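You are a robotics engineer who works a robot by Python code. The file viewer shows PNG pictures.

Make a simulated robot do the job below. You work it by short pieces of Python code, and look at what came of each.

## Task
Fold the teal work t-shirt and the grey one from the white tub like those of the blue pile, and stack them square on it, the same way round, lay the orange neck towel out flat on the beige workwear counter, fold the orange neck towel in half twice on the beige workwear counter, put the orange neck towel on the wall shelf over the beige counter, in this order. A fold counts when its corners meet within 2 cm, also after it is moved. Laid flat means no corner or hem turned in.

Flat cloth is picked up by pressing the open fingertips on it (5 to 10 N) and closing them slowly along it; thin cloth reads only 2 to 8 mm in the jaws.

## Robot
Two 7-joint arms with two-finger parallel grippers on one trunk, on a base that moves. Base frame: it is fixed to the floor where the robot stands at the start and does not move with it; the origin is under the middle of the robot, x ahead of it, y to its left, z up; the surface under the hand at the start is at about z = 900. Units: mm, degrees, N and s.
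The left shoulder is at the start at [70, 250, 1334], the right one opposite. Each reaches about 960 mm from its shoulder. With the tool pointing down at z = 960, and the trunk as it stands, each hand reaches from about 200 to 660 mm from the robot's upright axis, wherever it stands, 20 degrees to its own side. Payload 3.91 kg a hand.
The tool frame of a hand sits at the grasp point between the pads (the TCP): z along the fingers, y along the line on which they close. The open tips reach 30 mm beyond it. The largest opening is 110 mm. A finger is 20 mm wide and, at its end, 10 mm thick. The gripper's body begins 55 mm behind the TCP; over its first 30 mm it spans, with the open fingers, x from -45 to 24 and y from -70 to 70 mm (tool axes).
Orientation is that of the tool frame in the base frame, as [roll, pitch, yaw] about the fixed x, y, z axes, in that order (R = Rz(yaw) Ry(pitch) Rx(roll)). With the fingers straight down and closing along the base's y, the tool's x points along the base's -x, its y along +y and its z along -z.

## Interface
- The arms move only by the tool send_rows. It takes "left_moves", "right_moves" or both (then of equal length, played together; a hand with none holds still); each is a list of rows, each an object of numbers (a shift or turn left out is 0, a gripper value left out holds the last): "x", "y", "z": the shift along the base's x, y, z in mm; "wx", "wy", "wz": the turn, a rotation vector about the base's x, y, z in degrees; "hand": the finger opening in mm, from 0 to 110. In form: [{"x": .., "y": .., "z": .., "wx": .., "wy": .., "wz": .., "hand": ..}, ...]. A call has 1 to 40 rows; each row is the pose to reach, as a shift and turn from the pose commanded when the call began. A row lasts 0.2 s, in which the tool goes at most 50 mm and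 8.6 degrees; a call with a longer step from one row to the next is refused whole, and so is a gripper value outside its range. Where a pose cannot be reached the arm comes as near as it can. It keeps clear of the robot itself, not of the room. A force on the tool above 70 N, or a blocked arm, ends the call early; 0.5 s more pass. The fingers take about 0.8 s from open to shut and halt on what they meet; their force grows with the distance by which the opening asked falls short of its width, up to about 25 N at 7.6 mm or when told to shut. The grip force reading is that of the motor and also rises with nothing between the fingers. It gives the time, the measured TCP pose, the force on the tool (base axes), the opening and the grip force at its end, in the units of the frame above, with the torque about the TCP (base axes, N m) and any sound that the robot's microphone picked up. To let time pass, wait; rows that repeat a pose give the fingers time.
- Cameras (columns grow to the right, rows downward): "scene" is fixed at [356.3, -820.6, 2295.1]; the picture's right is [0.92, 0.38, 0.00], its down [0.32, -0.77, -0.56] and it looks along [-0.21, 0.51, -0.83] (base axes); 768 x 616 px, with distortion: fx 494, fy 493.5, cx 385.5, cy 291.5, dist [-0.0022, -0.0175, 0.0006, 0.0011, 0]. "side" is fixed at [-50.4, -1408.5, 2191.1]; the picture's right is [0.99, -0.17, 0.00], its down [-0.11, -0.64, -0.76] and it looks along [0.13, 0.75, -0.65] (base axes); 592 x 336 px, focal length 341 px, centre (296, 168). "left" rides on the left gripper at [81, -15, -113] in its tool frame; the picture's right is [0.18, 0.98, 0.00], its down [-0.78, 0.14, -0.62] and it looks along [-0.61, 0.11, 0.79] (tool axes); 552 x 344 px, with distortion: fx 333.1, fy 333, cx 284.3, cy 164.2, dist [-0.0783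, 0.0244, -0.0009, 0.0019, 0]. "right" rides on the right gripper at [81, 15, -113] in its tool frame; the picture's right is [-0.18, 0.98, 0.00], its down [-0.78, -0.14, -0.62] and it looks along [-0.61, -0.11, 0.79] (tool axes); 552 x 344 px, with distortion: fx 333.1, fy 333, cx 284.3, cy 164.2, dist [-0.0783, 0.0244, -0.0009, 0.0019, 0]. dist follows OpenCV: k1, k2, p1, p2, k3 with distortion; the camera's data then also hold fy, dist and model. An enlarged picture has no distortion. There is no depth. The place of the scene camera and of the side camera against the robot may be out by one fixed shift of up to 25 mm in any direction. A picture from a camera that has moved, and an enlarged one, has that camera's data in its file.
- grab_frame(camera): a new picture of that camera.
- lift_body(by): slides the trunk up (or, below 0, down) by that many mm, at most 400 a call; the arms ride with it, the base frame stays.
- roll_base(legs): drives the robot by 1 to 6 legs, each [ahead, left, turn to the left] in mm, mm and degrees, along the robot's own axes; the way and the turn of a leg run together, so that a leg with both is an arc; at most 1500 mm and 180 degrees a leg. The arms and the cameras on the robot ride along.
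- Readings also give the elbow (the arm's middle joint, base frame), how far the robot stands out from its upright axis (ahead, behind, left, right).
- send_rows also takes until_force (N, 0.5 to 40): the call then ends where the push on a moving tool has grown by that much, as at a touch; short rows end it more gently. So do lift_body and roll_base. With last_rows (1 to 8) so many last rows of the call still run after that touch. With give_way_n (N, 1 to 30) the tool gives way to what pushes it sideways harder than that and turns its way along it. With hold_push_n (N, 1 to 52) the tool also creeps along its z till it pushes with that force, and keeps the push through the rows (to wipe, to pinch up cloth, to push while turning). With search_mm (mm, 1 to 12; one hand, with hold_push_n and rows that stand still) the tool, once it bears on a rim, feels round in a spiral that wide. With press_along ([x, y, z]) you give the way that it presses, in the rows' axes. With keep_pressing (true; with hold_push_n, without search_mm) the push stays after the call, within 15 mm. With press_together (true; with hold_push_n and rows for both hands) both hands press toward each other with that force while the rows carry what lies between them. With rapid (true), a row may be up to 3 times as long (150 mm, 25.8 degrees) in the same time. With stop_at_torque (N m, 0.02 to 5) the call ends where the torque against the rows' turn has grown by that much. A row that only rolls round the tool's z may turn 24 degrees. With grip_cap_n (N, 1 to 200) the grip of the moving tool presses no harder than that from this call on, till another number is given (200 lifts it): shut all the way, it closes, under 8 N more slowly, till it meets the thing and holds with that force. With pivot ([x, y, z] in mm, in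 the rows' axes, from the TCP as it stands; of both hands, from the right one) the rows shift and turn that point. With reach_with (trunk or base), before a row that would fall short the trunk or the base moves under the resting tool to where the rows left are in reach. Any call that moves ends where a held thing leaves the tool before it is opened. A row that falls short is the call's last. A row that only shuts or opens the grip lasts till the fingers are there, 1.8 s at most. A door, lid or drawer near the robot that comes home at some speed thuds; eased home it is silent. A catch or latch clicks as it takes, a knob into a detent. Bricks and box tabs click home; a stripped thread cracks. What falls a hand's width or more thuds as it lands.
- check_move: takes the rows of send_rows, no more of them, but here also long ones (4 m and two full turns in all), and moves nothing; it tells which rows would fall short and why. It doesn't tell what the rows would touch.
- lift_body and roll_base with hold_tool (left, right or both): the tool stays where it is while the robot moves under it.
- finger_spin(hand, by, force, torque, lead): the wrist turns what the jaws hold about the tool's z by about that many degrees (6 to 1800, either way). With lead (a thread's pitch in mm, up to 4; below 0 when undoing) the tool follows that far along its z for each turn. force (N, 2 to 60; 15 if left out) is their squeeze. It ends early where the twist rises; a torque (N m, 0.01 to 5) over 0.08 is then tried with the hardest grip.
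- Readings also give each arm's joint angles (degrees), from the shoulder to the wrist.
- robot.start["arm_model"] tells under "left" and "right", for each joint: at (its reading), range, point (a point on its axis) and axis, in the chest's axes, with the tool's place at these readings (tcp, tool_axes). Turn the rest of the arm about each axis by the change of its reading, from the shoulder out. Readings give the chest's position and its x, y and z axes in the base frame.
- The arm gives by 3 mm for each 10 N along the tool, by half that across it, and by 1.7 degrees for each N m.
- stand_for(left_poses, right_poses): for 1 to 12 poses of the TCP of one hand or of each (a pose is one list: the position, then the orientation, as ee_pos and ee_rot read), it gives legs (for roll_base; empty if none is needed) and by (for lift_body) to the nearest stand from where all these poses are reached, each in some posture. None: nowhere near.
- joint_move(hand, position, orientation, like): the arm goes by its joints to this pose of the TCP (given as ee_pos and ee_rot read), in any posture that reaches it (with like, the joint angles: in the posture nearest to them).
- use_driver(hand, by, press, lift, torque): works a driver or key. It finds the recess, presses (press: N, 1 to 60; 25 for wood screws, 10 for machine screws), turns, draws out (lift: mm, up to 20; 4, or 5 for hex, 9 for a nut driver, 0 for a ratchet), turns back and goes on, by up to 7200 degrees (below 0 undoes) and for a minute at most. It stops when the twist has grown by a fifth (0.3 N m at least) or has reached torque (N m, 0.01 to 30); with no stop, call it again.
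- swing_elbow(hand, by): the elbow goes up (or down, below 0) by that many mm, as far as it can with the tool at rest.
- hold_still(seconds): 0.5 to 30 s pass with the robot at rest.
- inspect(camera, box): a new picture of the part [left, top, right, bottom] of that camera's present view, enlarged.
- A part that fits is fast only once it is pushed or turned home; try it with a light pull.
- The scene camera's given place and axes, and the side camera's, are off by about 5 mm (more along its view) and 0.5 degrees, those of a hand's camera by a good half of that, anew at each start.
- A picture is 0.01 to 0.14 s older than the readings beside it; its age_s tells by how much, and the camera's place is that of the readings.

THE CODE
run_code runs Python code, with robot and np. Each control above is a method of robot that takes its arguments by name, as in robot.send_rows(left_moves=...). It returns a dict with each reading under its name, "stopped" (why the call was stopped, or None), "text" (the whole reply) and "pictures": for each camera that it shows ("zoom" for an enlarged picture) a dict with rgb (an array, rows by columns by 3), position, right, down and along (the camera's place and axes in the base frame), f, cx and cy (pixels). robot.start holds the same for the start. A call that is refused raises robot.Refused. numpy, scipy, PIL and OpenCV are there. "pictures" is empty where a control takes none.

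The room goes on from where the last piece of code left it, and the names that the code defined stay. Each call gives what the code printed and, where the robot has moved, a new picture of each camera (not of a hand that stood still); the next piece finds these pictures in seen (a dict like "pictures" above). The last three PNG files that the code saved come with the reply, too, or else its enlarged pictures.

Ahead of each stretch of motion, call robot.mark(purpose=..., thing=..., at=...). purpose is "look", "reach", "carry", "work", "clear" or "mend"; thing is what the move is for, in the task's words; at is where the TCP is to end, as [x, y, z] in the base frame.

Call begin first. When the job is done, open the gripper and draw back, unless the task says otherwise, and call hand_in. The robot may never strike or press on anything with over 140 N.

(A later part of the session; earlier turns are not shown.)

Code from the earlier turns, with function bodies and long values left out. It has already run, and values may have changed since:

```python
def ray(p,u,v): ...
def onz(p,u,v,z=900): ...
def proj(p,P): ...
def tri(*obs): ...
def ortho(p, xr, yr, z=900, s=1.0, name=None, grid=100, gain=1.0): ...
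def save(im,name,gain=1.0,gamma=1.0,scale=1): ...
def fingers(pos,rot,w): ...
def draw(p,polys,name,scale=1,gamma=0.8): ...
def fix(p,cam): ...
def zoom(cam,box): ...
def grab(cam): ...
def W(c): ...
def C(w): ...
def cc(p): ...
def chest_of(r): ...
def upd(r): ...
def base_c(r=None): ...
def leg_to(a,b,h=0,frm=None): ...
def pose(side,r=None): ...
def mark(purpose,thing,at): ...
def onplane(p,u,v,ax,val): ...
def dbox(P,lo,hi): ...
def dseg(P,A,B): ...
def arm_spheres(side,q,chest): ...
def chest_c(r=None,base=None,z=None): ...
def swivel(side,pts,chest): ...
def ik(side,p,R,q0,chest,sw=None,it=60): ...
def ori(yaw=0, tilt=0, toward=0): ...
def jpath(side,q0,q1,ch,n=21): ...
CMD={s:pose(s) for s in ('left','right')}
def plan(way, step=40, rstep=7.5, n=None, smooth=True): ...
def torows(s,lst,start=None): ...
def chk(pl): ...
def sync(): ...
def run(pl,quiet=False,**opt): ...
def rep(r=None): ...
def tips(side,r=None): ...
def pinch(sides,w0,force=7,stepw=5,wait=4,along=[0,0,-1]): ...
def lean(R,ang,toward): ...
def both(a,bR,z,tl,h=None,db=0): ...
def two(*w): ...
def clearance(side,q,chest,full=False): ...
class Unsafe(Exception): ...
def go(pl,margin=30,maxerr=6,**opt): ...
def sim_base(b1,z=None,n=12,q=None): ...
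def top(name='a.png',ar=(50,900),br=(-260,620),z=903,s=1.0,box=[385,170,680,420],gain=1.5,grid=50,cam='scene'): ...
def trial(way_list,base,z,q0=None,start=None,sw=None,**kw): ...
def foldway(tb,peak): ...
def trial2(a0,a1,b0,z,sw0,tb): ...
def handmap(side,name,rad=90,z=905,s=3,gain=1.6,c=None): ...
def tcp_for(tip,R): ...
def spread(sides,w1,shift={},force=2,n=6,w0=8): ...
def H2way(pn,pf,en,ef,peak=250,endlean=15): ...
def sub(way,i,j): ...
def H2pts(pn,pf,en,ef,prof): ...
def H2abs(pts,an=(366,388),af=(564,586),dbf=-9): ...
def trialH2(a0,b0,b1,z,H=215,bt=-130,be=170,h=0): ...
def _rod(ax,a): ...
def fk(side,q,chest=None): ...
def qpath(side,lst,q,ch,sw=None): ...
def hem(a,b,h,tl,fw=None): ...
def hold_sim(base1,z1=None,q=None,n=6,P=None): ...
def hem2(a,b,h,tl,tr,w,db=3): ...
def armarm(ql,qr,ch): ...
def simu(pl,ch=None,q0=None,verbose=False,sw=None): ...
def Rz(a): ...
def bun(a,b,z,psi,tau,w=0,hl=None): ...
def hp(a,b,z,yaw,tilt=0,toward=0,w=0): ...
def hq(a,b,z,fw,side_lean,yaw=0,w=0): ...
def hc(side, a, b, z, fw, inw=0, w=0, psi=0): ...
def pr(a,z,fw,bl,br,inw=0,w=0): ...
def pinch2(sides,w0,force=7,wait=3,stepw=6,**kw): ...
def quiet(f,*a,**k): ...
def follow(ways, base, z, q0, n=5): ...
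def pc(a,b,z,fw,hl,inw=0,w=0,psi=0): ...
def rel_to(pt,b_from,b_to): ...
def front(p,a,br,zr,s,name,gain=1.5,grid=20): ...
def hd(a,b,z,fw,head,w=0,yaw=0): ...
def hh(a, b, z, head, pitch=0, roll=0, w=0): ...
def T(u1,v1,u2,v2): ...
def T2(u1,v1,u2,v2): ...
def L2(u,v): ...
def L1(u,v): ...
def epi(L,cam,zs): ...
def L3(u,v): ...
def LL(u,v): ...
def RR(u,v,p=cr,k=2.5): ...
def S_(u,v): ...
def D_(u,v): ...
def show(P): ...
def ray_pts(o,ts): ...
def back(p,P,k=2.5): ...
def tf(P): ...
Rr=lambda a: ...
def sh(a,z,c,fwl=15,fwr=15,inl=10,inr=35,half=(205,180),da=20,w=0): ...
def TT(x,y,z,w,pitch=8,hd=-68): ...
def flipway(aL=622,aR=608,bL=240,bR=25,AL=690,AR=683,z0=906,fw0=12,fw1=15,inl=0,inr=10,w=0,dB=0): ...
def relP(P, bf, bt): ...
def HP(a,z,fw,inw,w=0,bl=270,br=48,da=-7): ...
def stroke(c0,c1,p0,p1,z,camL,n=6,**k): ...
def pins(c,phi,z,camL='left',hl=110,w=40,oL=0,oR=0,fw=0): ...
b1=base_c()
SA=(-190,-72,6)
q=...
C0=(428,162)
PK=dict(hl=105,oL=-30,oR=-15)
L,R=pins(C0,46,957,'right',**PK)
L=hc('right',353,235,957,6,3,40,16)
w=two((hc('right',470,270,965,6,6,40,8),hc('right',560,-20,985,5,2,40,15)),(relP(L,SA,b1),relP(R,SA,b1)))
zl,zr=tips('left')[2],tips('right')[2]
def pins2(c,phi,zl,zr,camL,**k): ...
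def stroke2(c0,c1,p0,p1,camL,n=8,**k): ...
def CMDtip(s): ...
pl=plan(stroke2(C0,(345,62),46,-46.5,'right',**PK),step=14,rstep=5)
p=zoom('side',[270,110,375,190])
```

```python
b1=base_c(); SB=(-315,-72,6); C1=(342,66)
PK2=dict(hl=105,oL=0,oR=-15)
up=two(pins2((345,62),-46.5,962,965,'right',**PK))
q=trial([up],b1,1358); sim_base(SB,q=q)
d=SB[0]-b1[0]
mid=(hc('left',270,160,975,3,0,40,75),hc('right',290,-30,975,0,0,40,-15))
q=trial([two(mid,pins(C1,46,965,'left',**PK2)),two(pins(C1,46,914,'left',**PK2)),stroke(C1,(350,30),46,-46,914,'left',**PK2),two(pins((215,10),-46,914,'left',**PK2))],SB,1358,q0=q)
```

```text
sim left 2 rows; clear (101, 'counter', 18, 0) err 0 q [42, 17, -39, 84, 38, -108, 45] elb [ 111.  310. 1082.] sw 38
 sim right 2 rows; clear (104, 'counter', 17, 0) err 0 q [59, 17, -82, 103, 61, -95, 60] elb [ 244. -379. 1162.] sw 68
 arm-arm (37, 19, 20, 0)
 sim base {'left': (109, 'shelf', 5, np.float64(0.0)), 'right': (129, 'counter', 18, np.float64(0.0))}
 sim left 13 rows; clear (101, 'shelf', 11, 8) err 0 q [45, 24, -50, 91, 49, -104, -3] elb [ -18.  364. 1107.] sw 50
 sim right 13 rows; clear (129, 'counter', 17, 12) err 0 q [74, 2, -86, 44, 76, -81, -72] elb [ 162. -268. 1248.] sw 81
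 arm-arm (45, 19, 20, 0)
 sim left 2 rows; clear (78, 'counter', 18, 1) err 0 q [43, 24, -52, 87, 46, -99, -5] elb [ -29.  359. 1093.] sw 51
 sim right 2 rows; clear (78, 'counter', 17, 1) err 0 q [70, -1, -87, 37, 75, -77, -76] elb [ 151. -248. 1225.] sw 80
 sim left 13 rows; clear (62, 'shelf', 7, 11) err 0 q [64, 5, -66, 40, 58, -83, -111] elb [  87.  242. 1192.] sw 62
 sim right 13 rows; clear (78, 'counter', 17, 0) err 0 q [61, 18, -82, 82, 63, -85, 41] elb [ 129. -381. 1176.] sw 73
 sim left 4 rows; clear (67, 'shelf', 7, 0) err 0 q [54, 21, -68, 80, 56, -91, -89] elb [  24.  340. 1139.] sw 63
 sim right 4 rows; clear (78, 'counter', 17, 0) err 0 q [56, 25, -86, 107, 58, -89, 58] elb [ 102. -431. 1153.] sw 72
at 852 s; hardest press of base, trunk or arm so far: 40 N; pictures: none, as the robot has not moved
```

```python
mark('reach','grey t-shirt',(266,139,914))
r=go(plan(up,step=25),margin=28)
r=upd(robot.roll_base(legs=[leg_to(*SB)])); sync(); rep()
r=go(plan(two(mid,pins(C1,46,968,'left',**PK2)),step=30),margin=28)
top('s1.png',(80,630),(-200,350),915,1.8,[400,220,600,400])
save(grab('right')['rgb'],'r.png',scale=2,gain=1.3)
p=zoom('side',[270,110,375,190]); save(p['rgb'],'s.png',gain=1.6,scale=2)
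```

```text
sim left 3 rows; clear (91, 'counter', 18, 0) err 0 q [42, 17, -39, 85, 38, -108, 45] elb [ 112.  312. 1080.] sw 38
 sim right 3 rows; clear (95, 'counter', 17, 0) err 0 q [59, 17, -82, 104, 61, -95, 61] elb [ 248. -379. 1161.] sw 68
 arm-arm (37, 19, 20, 0)
t 854.9 stopped: None | base [-192.6  -74.2    5.7] chest z 1358.1
  left tcp [420.2 134.1 989.7] z [0.0, -0.01, -1.0] y [-0.24, 0.97, -0.01] F [-0.4  0.6  0.6] w 40.0 g 0.0 elb [ 107.  312. 1077.] q [41, 17, -39, 86, 38, -108, 46] sw 38 clr 111 shelf
  right tcp [269.3  -9.5 993.1] z [-0.0, 0.0, -1.0] y [-0.48, 0.88, 0.0] F [-0.8 -0.   1.3] w 40.3 g 0.0 elb [ 246. -380. 1159.] q [59, 17, -82, 105, 60, -96, 61] sw 67 clr 128 pile
  extra {'hardest press of base, trunk or arm so far': '40 N', 'stops so far': 1}
t 856.8 stopped: None | base [-316.3  -73.4    6.5] chest z 1358.0
  left tcp [295.7 140.4 989. ] z [0.0, -0.01, -1.0] y [-0.24, 0.97, -0.01] F [-0.2  0.7  0.3] w 40.0 g 0.1 elb [ -19.  317. 1078.] q [41, 17, -39, 86, 38, -108, 46] sw 38 clr 125 counter
  right tcp [145.6  -4.6 992.8] z [-0.0, 0.0, -1.0] y [-0.48, 0.88, 0.0] F [-0.8 -0.   0.6] w 40.3 g 0.0 elb [ 124. -375. 1159.] q [59, 17, -82, 105, 60, -96, 61] sw 67 clr 128 pile
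  extra {'hardest press of base, trunk or arm so far': '40 N', 'stops so far': 1}
 sim left 13 rows; clear (100, 'shelf', 10, 10) err 0 q [45, 24, -50, 92, 49, -105, -3] elb [ -16.  365. 1106.] sw 50
 sim right 13 rows; clear (130, 'counter', 18, 0) err 0 q [74, 3, -86, 47, 76, -81, -71] elb [ 168. -274. 1248.] sw 81
 arm-arm (46, 19, 20, 0)
t 860.5 stopped: None | base [-316.2  -73.4    6.5] chest z 1358.6
  left tcp [265.9 139.3 998.2] z [-0.0, -0.0, -1.0] y [0.69, 0.72, -0.0] F [-0.5  0.7  0.6] w 40.0 g 0.1 elb [ -12.  380. 1126.] q [48, 27, -55, 93, 53, -102, 0] sw 55 clr 87 shelf
  right tcp [416.9  -6.9 997.9] z [-0.0, -0.0, -1.0] y [-0.86, -0.51, 0.0] F [-1.   0.   0.7] w 40.3 g 0.0 elb [ 165. -278. 1245.] q [73, 4, -84, 48, 74, -83, -70] sw 79 clr 134 counter
  extra {'hardest press of base, trunk or arm so far': '40 N', 'stops so far': 1}
at 861 s; hardest press of base, trunk or arm so far: 40 N; pictures: scene, right, left, side, s1.png, r.png, s.png
```

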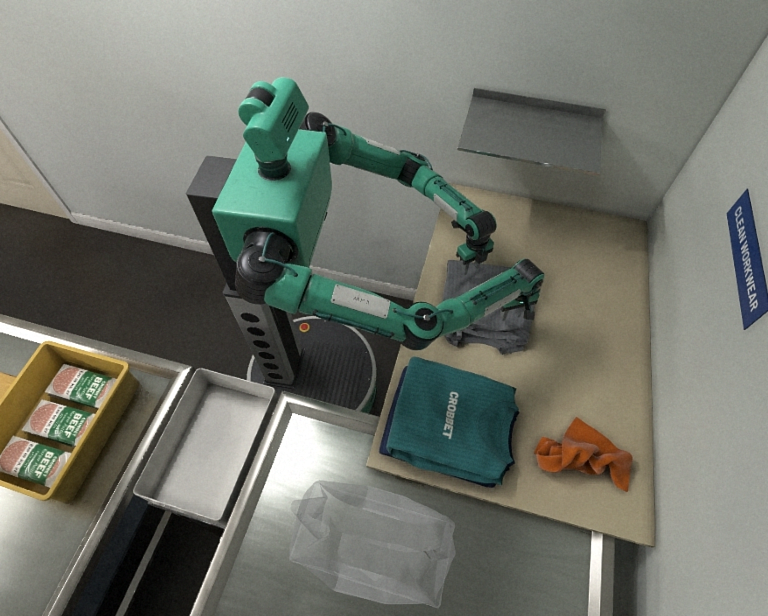

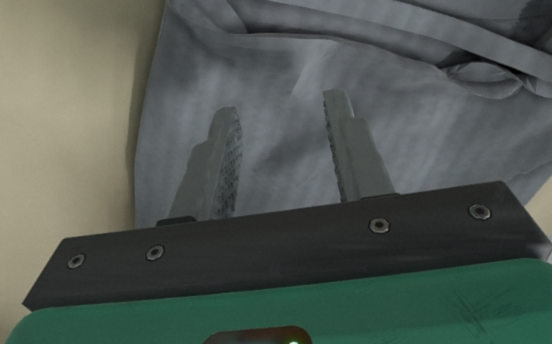

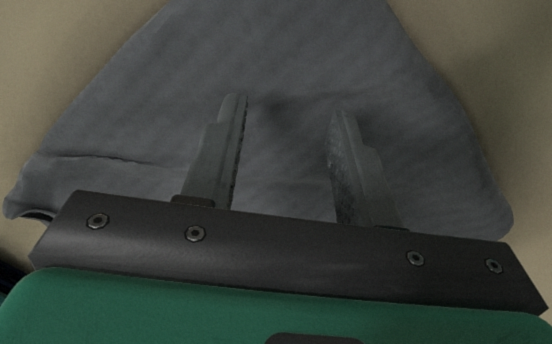

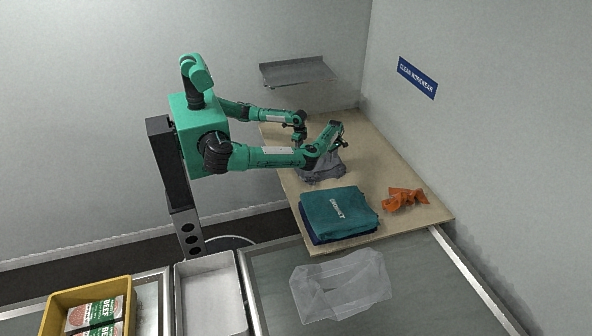

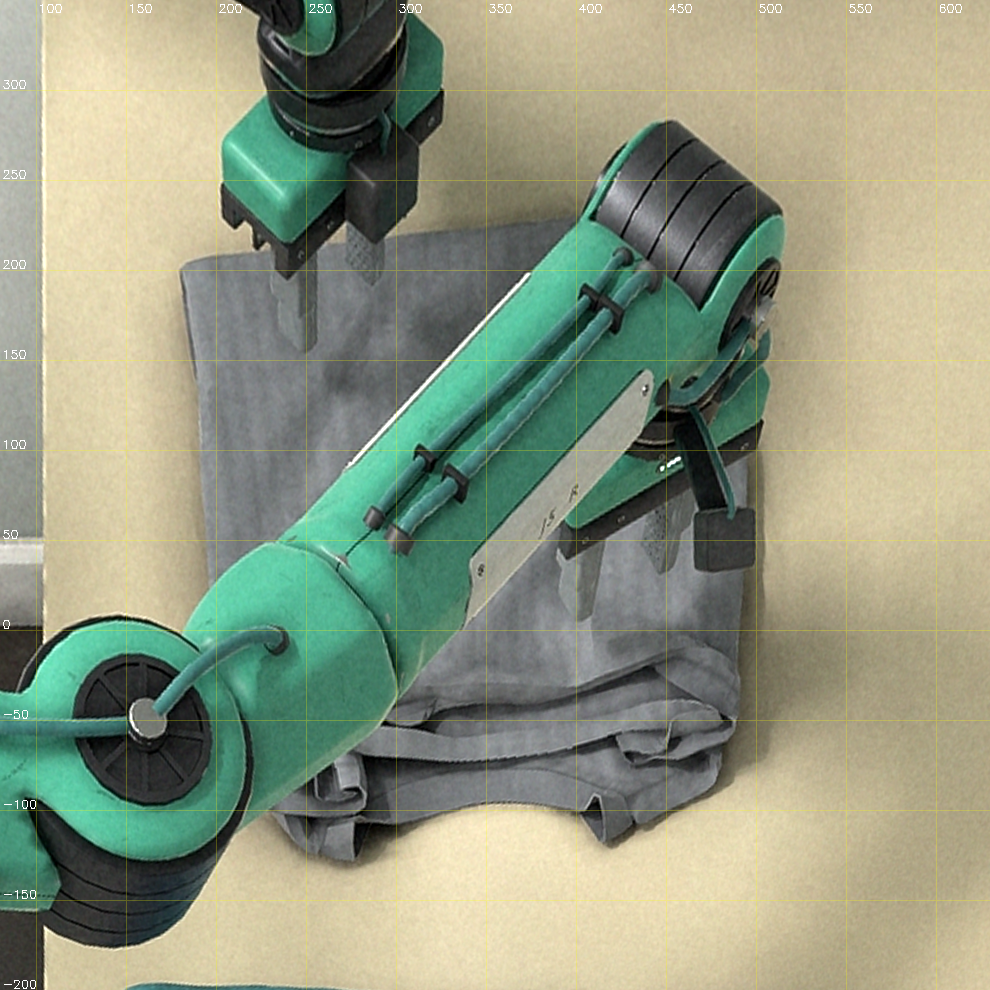

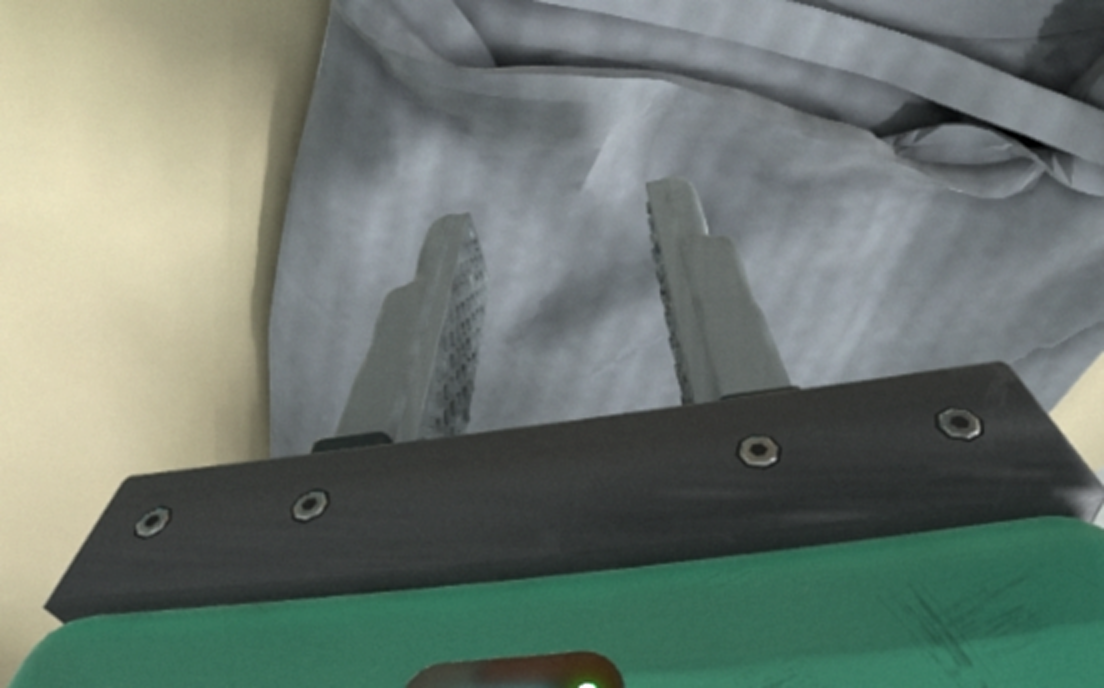

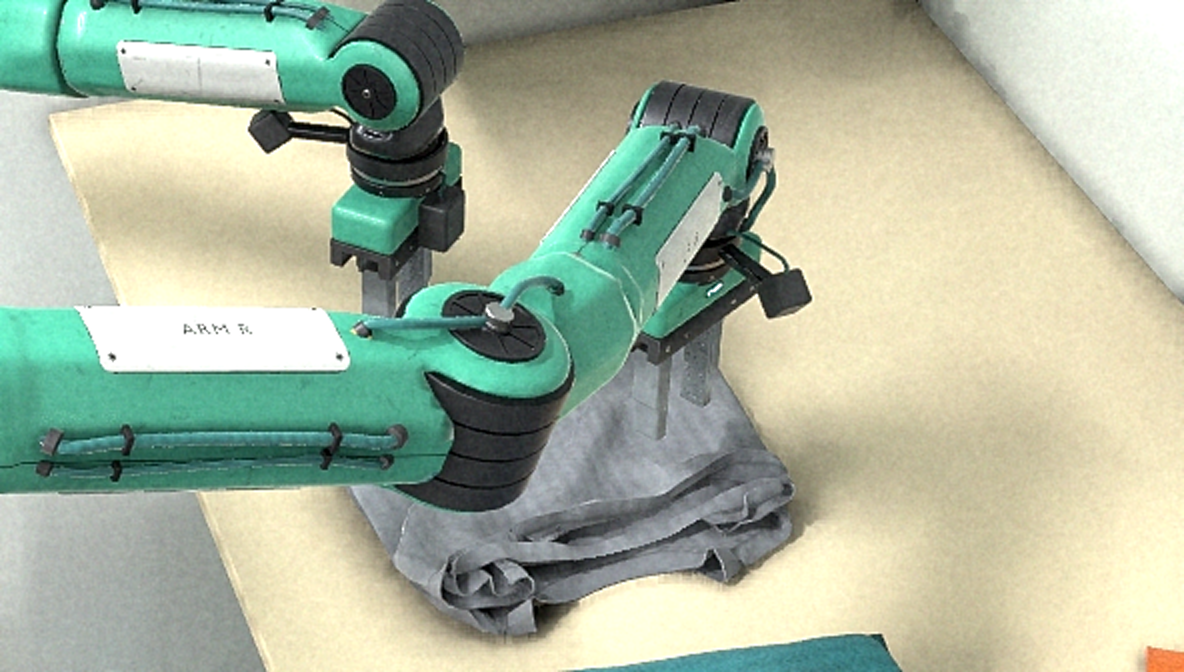

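```python
p=zoom('scene',[440,300,540,365]); save(p['rgb'],'s1.png',gain=1.7,scale=1.6); ps_=cc(p)
p=zoom('side',[298,155,352,188]); save(p['rgb'],'s.png',gain=1.7,scale=2); pd_=cc(p)
p=zoom('right',[150,0,552,130]); save(p['rgb'],'r.png',gain=1.4,scale=2); pr_=cc(p)
print(ps_['rgb'].shape,pd_['rgb'].shape,pr_['rgb'].shape)
```

```text
(614, 768, 3) (336, 592, 3) (347, 552, 3)
at 861 s; hardest press of base, trunk or arm so far: 40 N; pictures: s1.png, s.png, r.png
```

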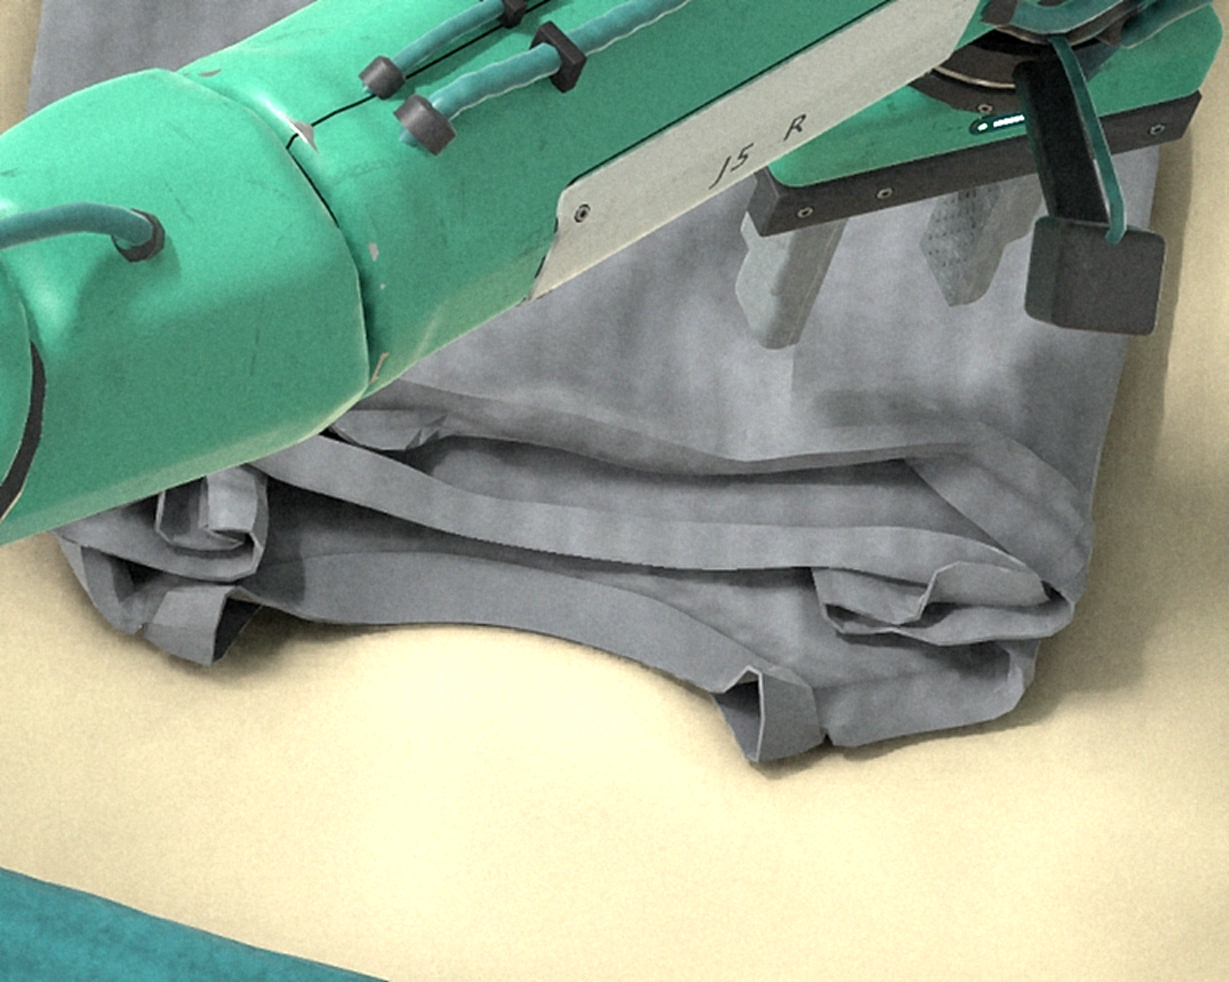

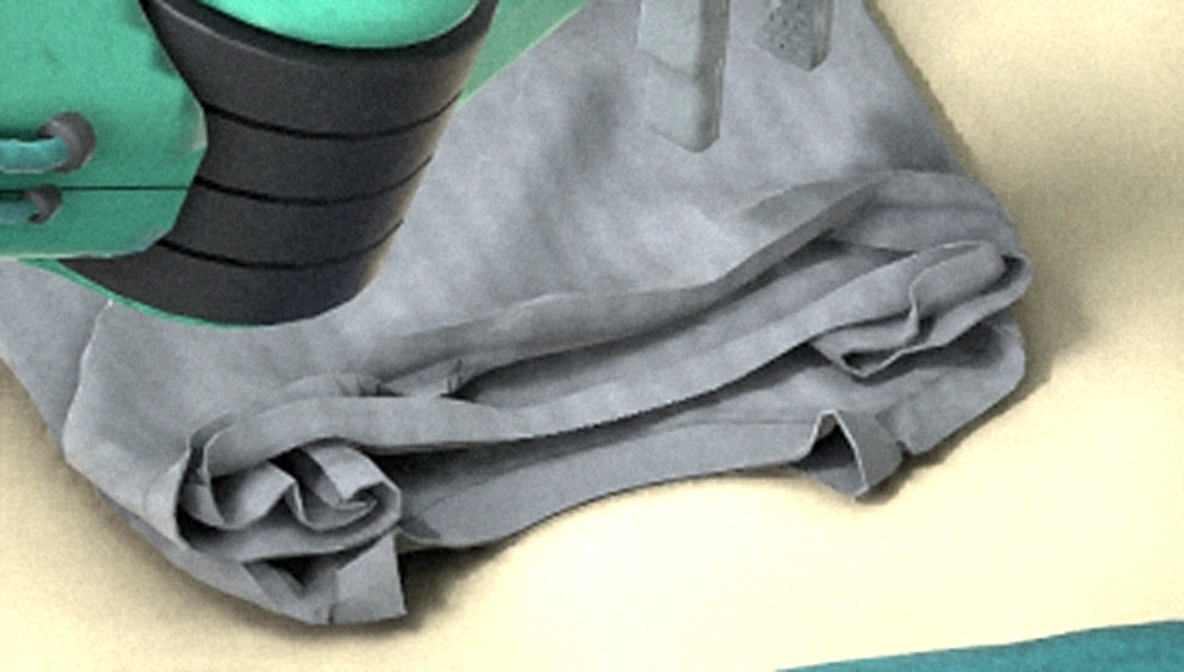

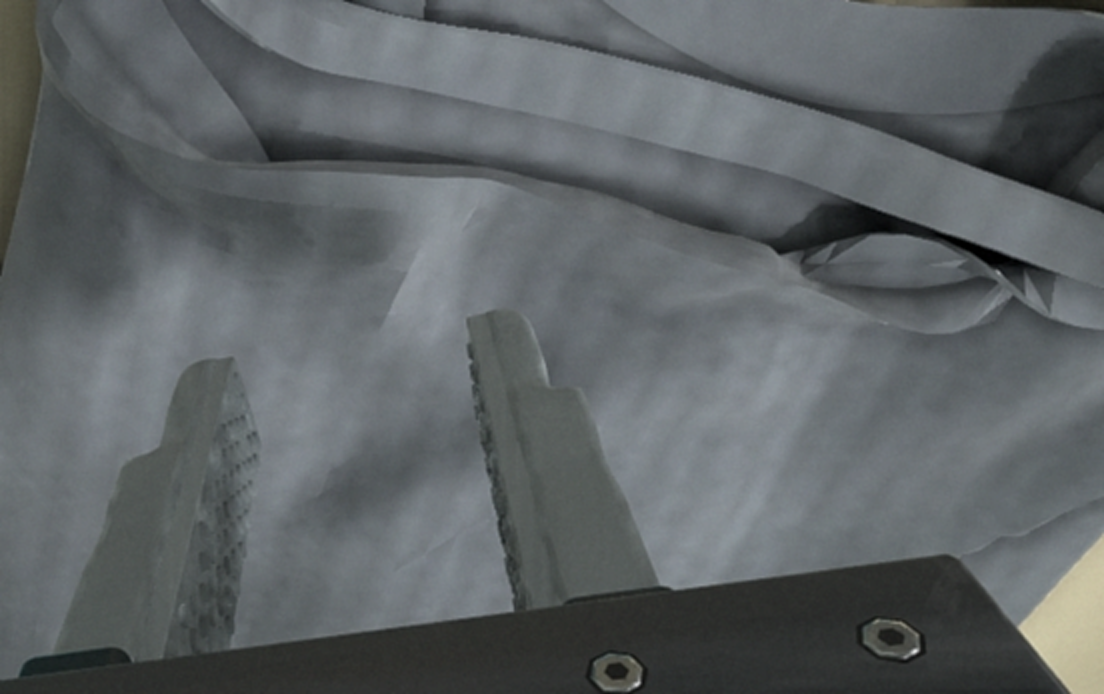

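```python
def T2_(a,b): 
    P,e=tri((ps_,a[0]/1.6,a[1]/1.6),(pd_,b[0]/2,b[1]/2)); return np.round(P), round(e[0],1)
print('hem L fold corner',T2_((1072,608),(1029,272)))
print('shoulder L corner',T2_((1020,705),(1020,383)))
print('neck tip L',T2_((757,762),(858,496)))
print('seam corner L',T2_((835,630),(858,376)))
print('neck tip R',T2_((212,665),(404,613)))
print('shoulder R',T2_((135,630),(325,622)))
print('hem R fold corner',T2_((65,540),(180,540)))
print('front hem fold mid',T2_((905,458),(830,230)))
print('jag',T2_((437,425),(458,372)))
```

```text
hem L fold corner (array([489., -59., 923.]), 2.6)
shoulder L corner (array([483., -73., 894.]), 2.0)
neck tip L (array([ 419., -110.,  899.]), 1.3)
seam corner L (array([432., -73., 910.]), 2.0)
neck tip R (array([ 279., -124.,  905.]), 2.0)
shoulder R (array([ 258., -118.,  902.]), 2.3)
hem R fold corner (array([ 229., -100.,  919.]), 5.8)
front hem fold mid (array([441., -27., 924.]), 2.2)
jag (array([323., -43., 914.]), 2.2)
at 861 s; hardest press of base, trunk or arm so far: 40 N; pictures: none, as the robot has not moved
```

```python
C1=(342,74)
r=go(plan(two(pins(C1,47,930,'left',**PK2)),step=20),margin=28)
r=go(plan(two(pins(C1,47,905,'left',**PK2)),n=5),margin=28,until_force=2.5)
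r=upd(robot.send_rows(left_moves=[{}]*4,right_moves=[{}]*4,hold_push_n=4,press_along=[0,0,-1])); sync(); rep()
mark('work','grey t-shirt',(444,94,912))
pl=plan(stroke2(C1,(365,25),47,-49,'left',**PK2),step=14,rstep=5)
r=go(pl,margin=28,hold_push_n=4,press_along=[0,0,-1])
top('s1.png',(80,630),(-200,350),915,1.8,[400,220,600,400])
p=zoom('side',[270,110,375,190]); save(p['rgb'],'s.png',gain=1.6,scale=2)
```

```text
sim left 2 rows; clear (94, 'counter', 17, 1) err 0 q [46, 27, -56, 90, 51, -98, -1] elb [ -19.  380. 1114.] sw 56
 sim right 2 rows; clear (94, 'counter', 18, 1) err 0 q [71, 0, -84, 40, 73, -79, -75] elb [ 159. -250. 1228.] sw 78
t 862.1 stopped: None | base [-316.2  -73.4    6.5] chest z 1358.1
  left tcp [265.4 145.7 960.4] z [-0.0, -0.0, -1.0] y [0.69, 0.73, -0.0] F [-0.3  0.7  0.6] w 40.0 g 0.1 elb [ -22.  381. 1114.] q [46, 27, -56, 90, 51, -98, -1] sw 56 clr 97 counter
  right tcp [418.8   2.5 960.6] z [0.0, 0.0, -1.0] y [-0.85, -0.53, -0.0] F [-0.7  0.4  0.9] w 40.3 g 0.2 elb [ 158. -258. 1232.] q [71, 1, -86, 42, 74, -78, -74] sw 80 clr 97 counter
  extra {'hardest press of base, trunk or arm so far': '40 N', 'stops so far': 1}
 sim left 5 rows; clear (69, 'counter', 18, 4) err 0 q [45, 26, -57, 87, 50, -95, -2] elb [ -24.  377. 1106.] sw 56
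 sim right 5 rows; clear (69, 'counter', 17, 4) err 0 q [70, -2, -86, 36, 74, -76, -77] elb [ 154. -239. 1220.] sw 80
t 864.2 stopped: stopped in row 5 (right hand): the force on the tool changed by as much as was asked; the commanded pose now lies on the row's line, as far along as the tool got | base [-316.2  -73.4    6.5] chest z 1358.0
  left tcp [264.7 145.  942. ] z [0.0, 0.0, -1.0] y [0.68, 0.73, 0.0] F [-0.   0.7  1.8] w 40.0 g 0.0 elb [ -26.  378. 1108.] q [45, 27, -57, 89, 50, -96, -1] sw 56 clr 78 counter
  right tcp [419.1   2.1 941.6] z [0.0, 0.0, -1.0] y [-0.85, -0.53, -0.0] F [-0.5 -0.2  3.2] w 40.3 g 0.5 elb [ 154. -249. 1222.] q [70, 0, -86, 39, 74, -77, -75] sw 79 clr 78 counter
  extra {'hardest press of base, trunk or arm so far': '40 N', 'stops so far': 1, 'stopped in row 5 (right hand)': "the force on the tool changed by as much as was asked; the commanded pose now lies on the row's line, as far along as the tool got"}
t 865.2 stopped: None | base [-316.2  -73.4    6.5] chest z 1357.8
  left tcp [264.5 145.5 940.9] z [0.01, -0.0, -1.0] y [0.68, 0.73, 0.0] F [-0.1  0.3  3.3] w 40.0 g 0.0 elb [ -27.  378. 1108.] q [45, 27, -57, 89, 50, -96, -1] sw 56 clr 77 counter
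  right tcp [419.    1.9 941.4] z [0.0, 0.0, -1.0] y [-0.85, -0.53, -0.01] F [-0.4  0.   3.9] w 40.3 g 0.2 elb [ 154. -249. 1222.] q [70, 0, -86, 39, 74, -77, -75] sw 79 clr 77 counter
  extra {'left_mean force': [-0.15, 0.4, 2.56], 'right_mean force': [-0.43, -0.03, 3.38], 'hardest press of base, trunk or arm so far': '40 N', 'stops so far': 1}
 sim left 20 rows; clear (54, 'shelf', 7, 15) err 0 q [67, 0, -70, 29, 62, -79, -118] elb [ 101.  209. 1208.] sw 65
 sim right 20 rows; clear (75, 'counter', 17, 0) err 0 q [60, 18, -80, 81, 62, -86, 42] elb [ 131. -378. 1169.] sw 72
t 870.0 stopped: None | base [-316.2  -73.4    6.5] chest z 1358.3
  left tcp [445.6  92.7 940.9] z [0.0, 0.0, -1.0] y [0.66, -0.75, -0.0] F [-1.4  1.   3.5] w 40.0 g 0.4 elb [  98.  212. 1207.] q [67, 1, -68, 31, 60, -80, -117] sw 64 clr 76 shelf
  right tcp [285.9 -45.1 941. ] z [0.0, 0.0, -1.0] y [-0.44, 0.9, 0.0] F [-0.1 -0.9  4.1] w 40.3 g 0.7 elb [ 121. -380. 1156.] q [58, 18, -76, 82, 59, -88, 41] sw 68 clr 77 counter
  extra {'hardest press of base, trunk or arm so far': '40 N', 'stops so far': 1}
at 872 s; hardest press of base, trunk or arm so far: 40 N; pictures: scene, right, left, side, s1.png, s.png
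```

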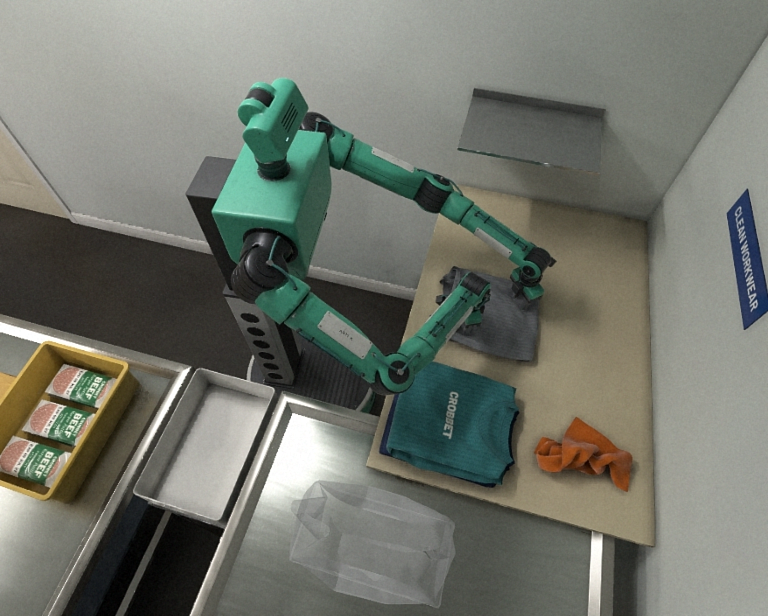

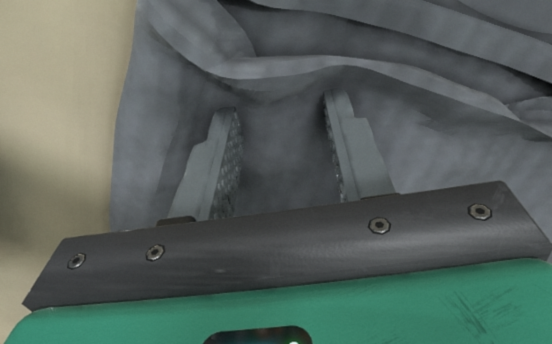

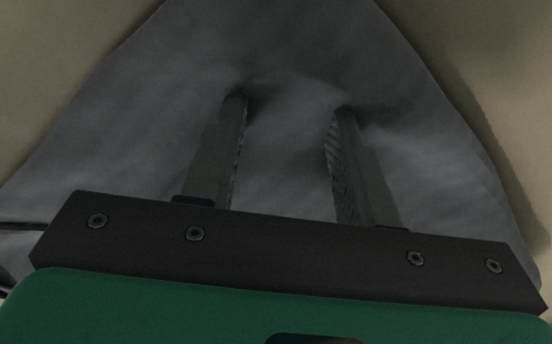

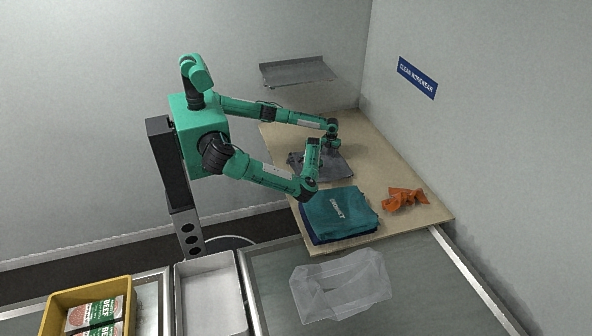

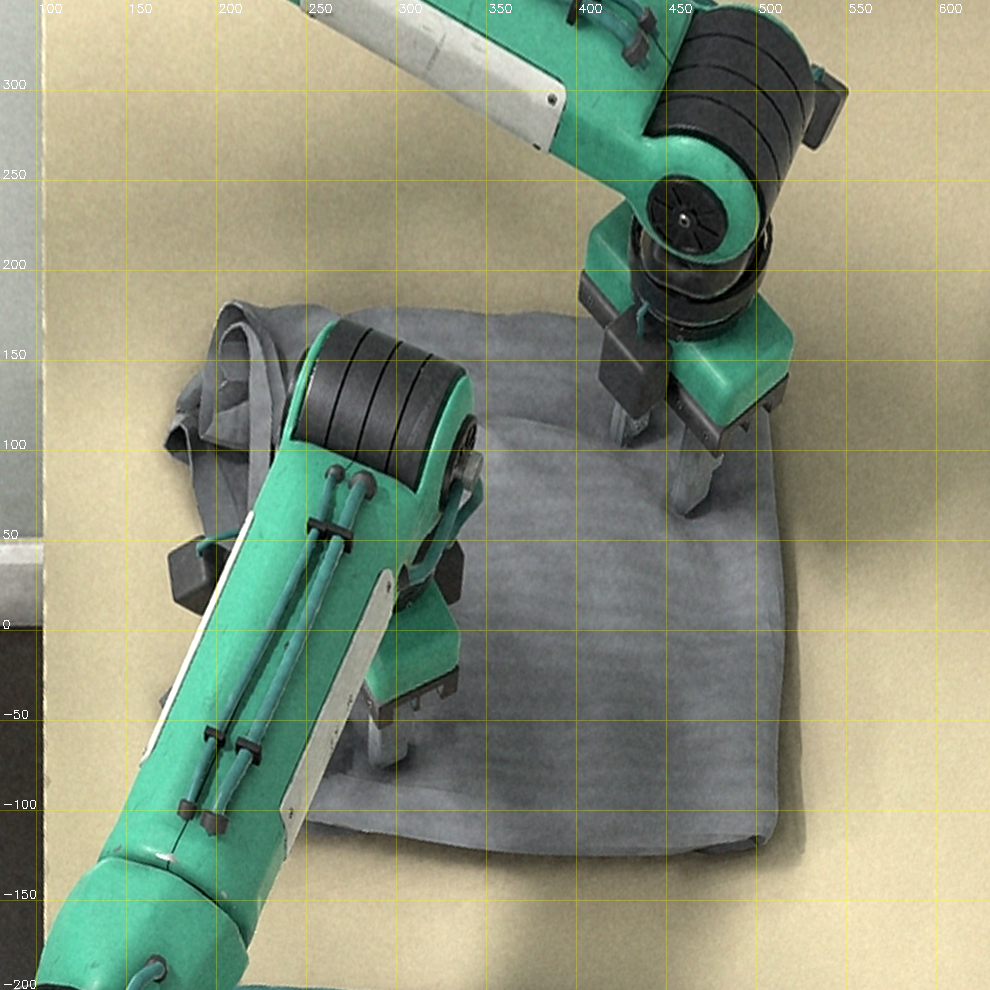

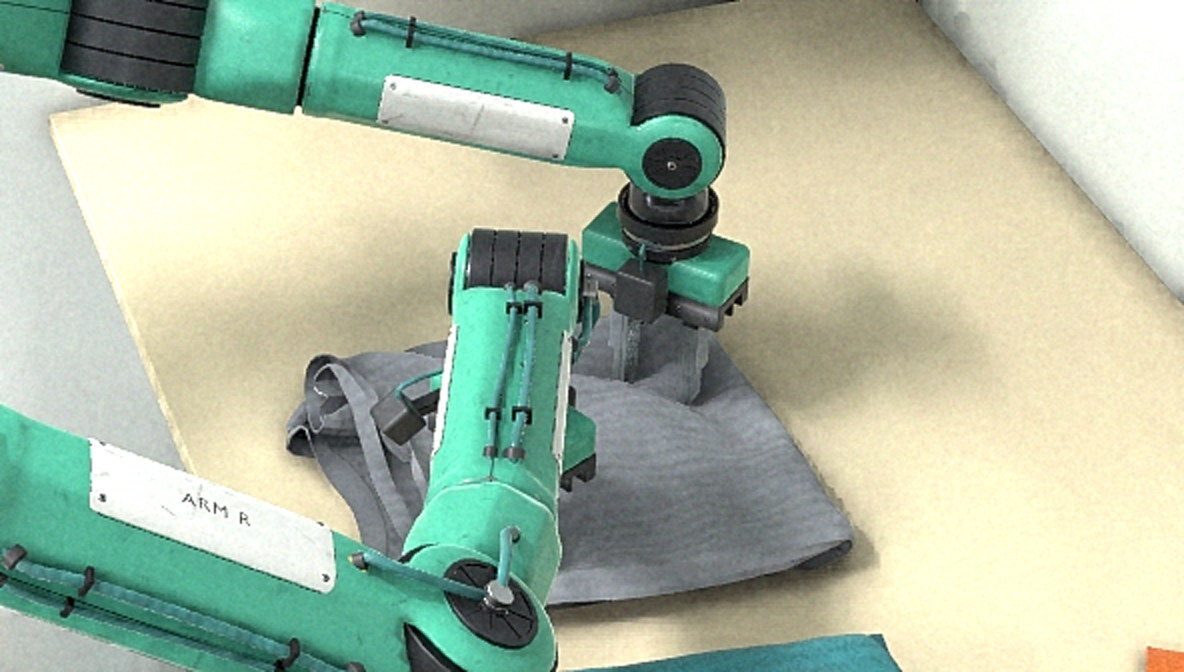

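```python
mark('reach','grey t-shirt',(215,150,915))
w=two(pins2((365,25),-49,960,962,'left',**PK2),(hc('left',320,150,975,6,4,40,-20),hc('right',260,-85,978,6,4,40,-28)),(hc('left',232,160,975,8,4,44,0),hc('right',232,-95,978,8,4,44,0)))
r=go(plan(w,step=30),margin=28)
top('s1.png',(80,630),(-200,350),915,1.8,[400,220,600,400])
save(grab('left')['rgb'],'l.png',scale=2,gain=2)
save(grab('right')['rgb'],'r.png',scale=2,gain=1.3)
```

```text
sim left 11 rows; clear (38, 'shelf', 7, 3) err 0 q [46, 38, -58, 105, 55, -92, -42] elb [ -52.  440. 1140.] sw 62
 sim right 11 rows; clear (110, 'counter', 18, 0) err 0 q [65, 32, -84, 107, 60, -83, -9] elb [ 121. -472. 1211.] sw 78
t 876.7 stopped: None | base [-316.2  -73.4    6.5] chest z 1358.4
  left tcp [ 225.9  162.7 1004.4] z [0.14, -0.07, -0.99] y [0.99, 0.0, 0.14] F [-0.3  0.5  0.4] w 43.7 g 0.1 elb [ -57.  441. 1138.] q [46, 38, -57, 106, 54, -92, -41] sw 62 clr 75 shelf
  right tcp [ 226.8  -96.4 1006.3] z [0.14, 0.07, -0.99] y [-0.99, 0.0, -0.14] F [-0.8 -0.2  0.7] w 44.0 g 0.0 elb [ 118. -472. 1208.] q [64, 32, -84, 108, 59, -84, -9] sw 77 clr 126 pile
  extra {'hardest press of base, trunk or arm so far': '40 N', 'stops so far': 1}
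at 877 s; hardest press of base, trunk or arm so far: 40 N; pictures: scene, right, left, side, s1.png, l.png, r.png
```

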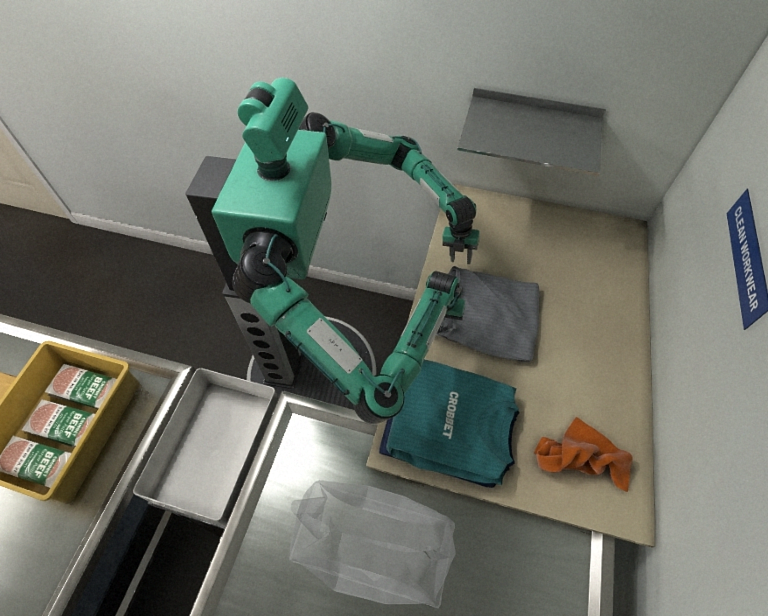

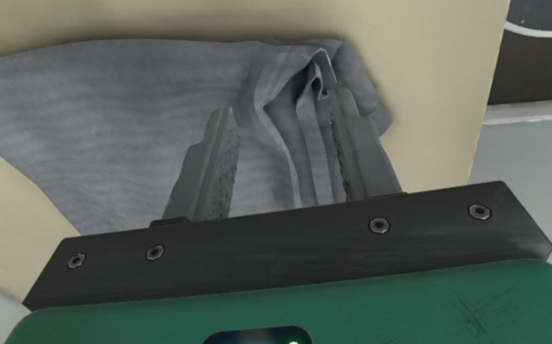

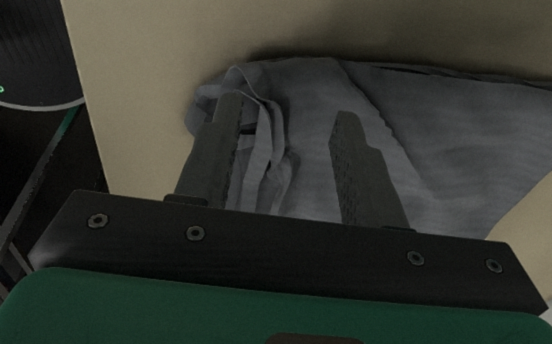

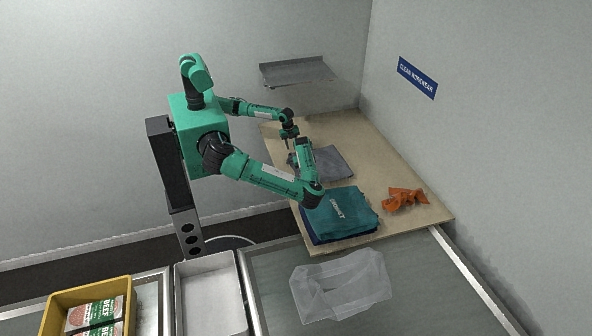

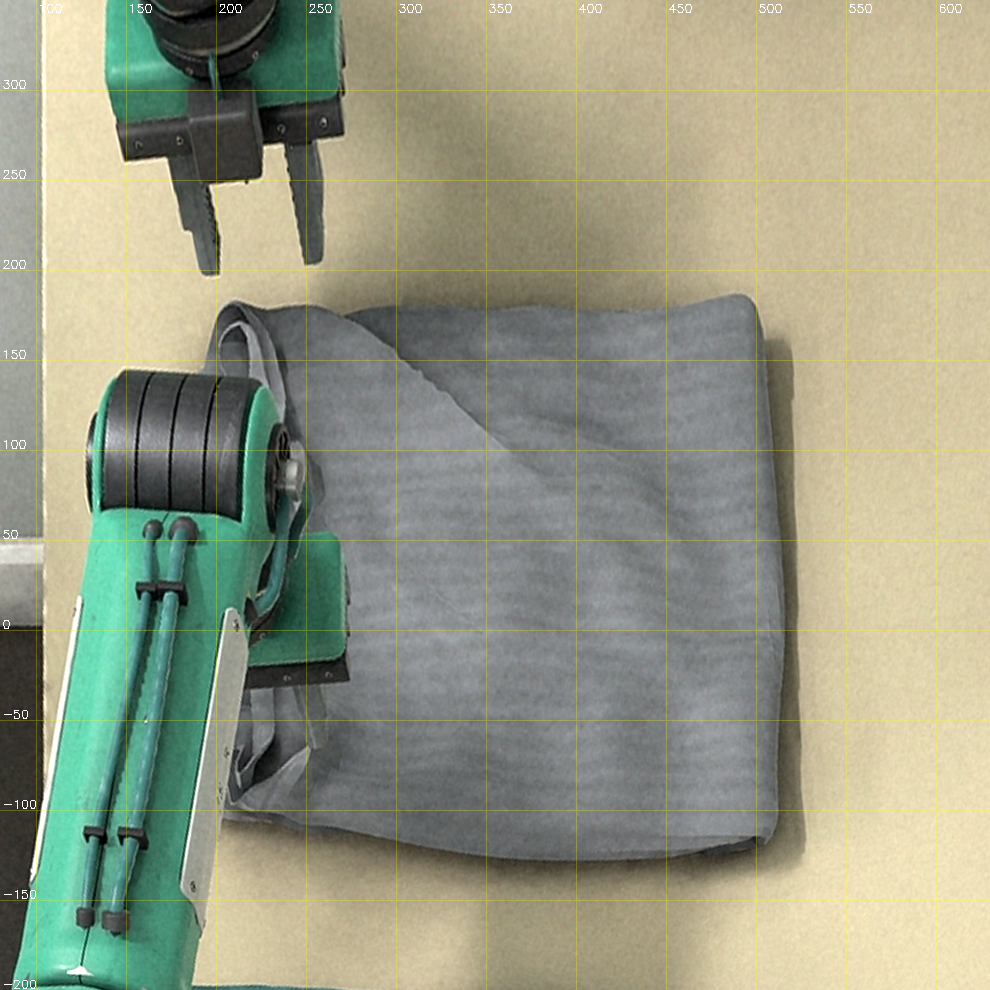

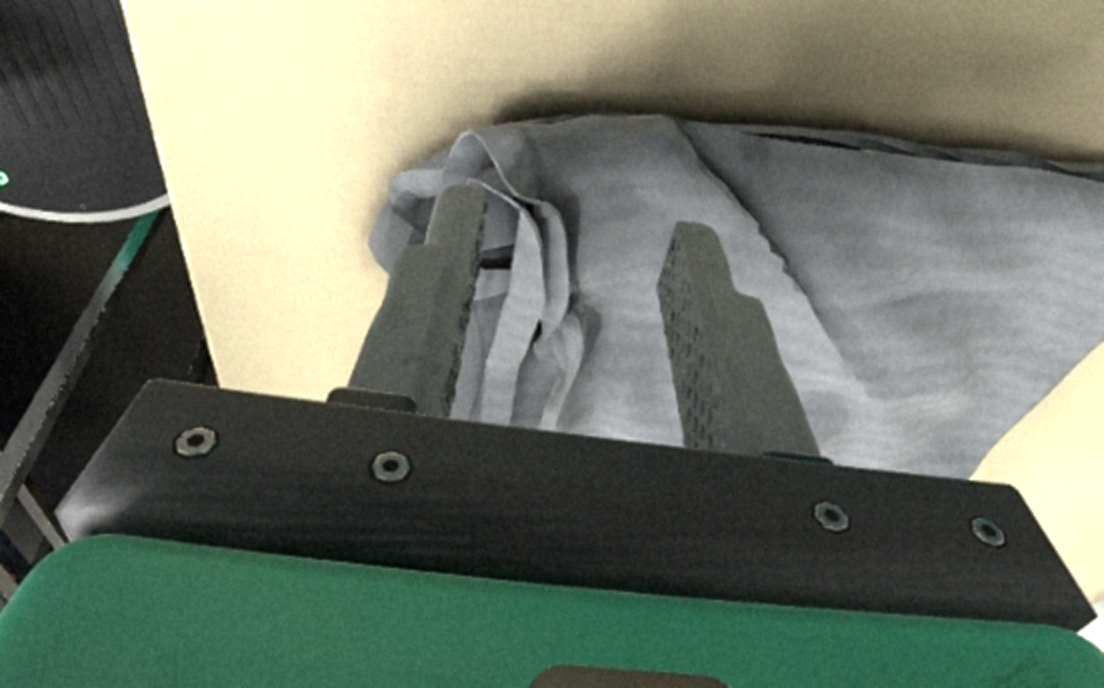

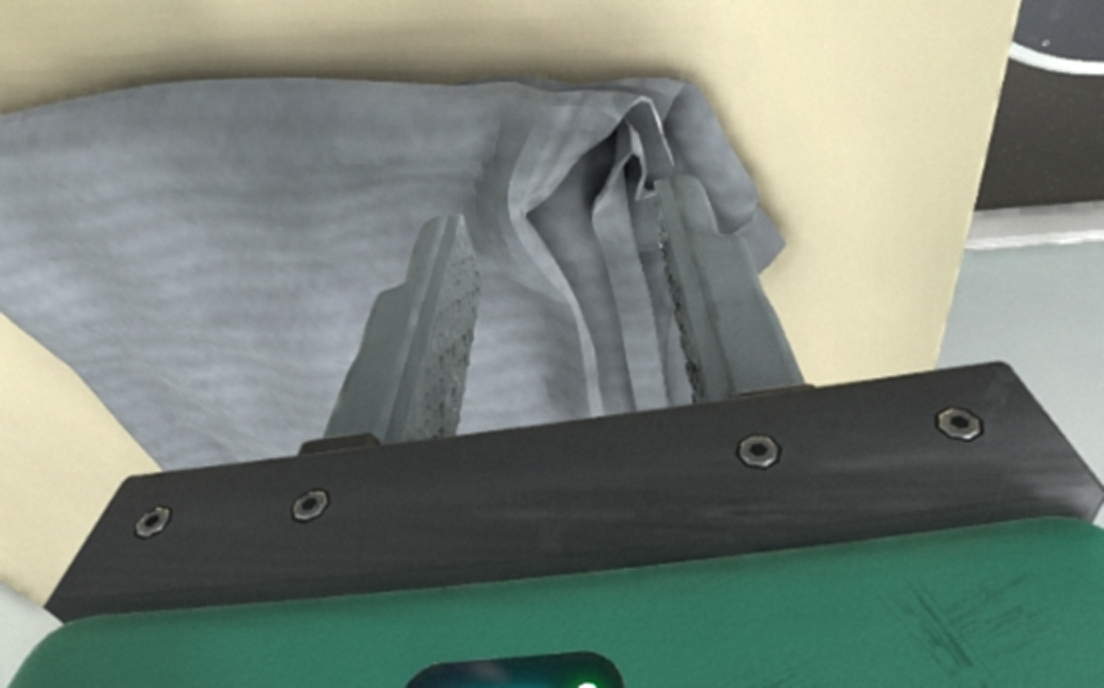

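```python
handmap('left','l.png',rad=90,z=922,s=5,gain=2.2,c=(240,110))
handmap('right','r.png',rad=90,z=922,s=5,gain=1.4,c=(240,-50))
p=zoom('left',[170,50,330,230]); save(p['rgb'],'l2.png',gain=2.3,scale=2.2)
```

```text
left tips [230.2 160.6 974.8]
right tips [231.  -94.3 976.7]
at 877 s; hardest press of base, trunk or arm so far: 40 N; pictures: l.png, r.png, l2.png
```

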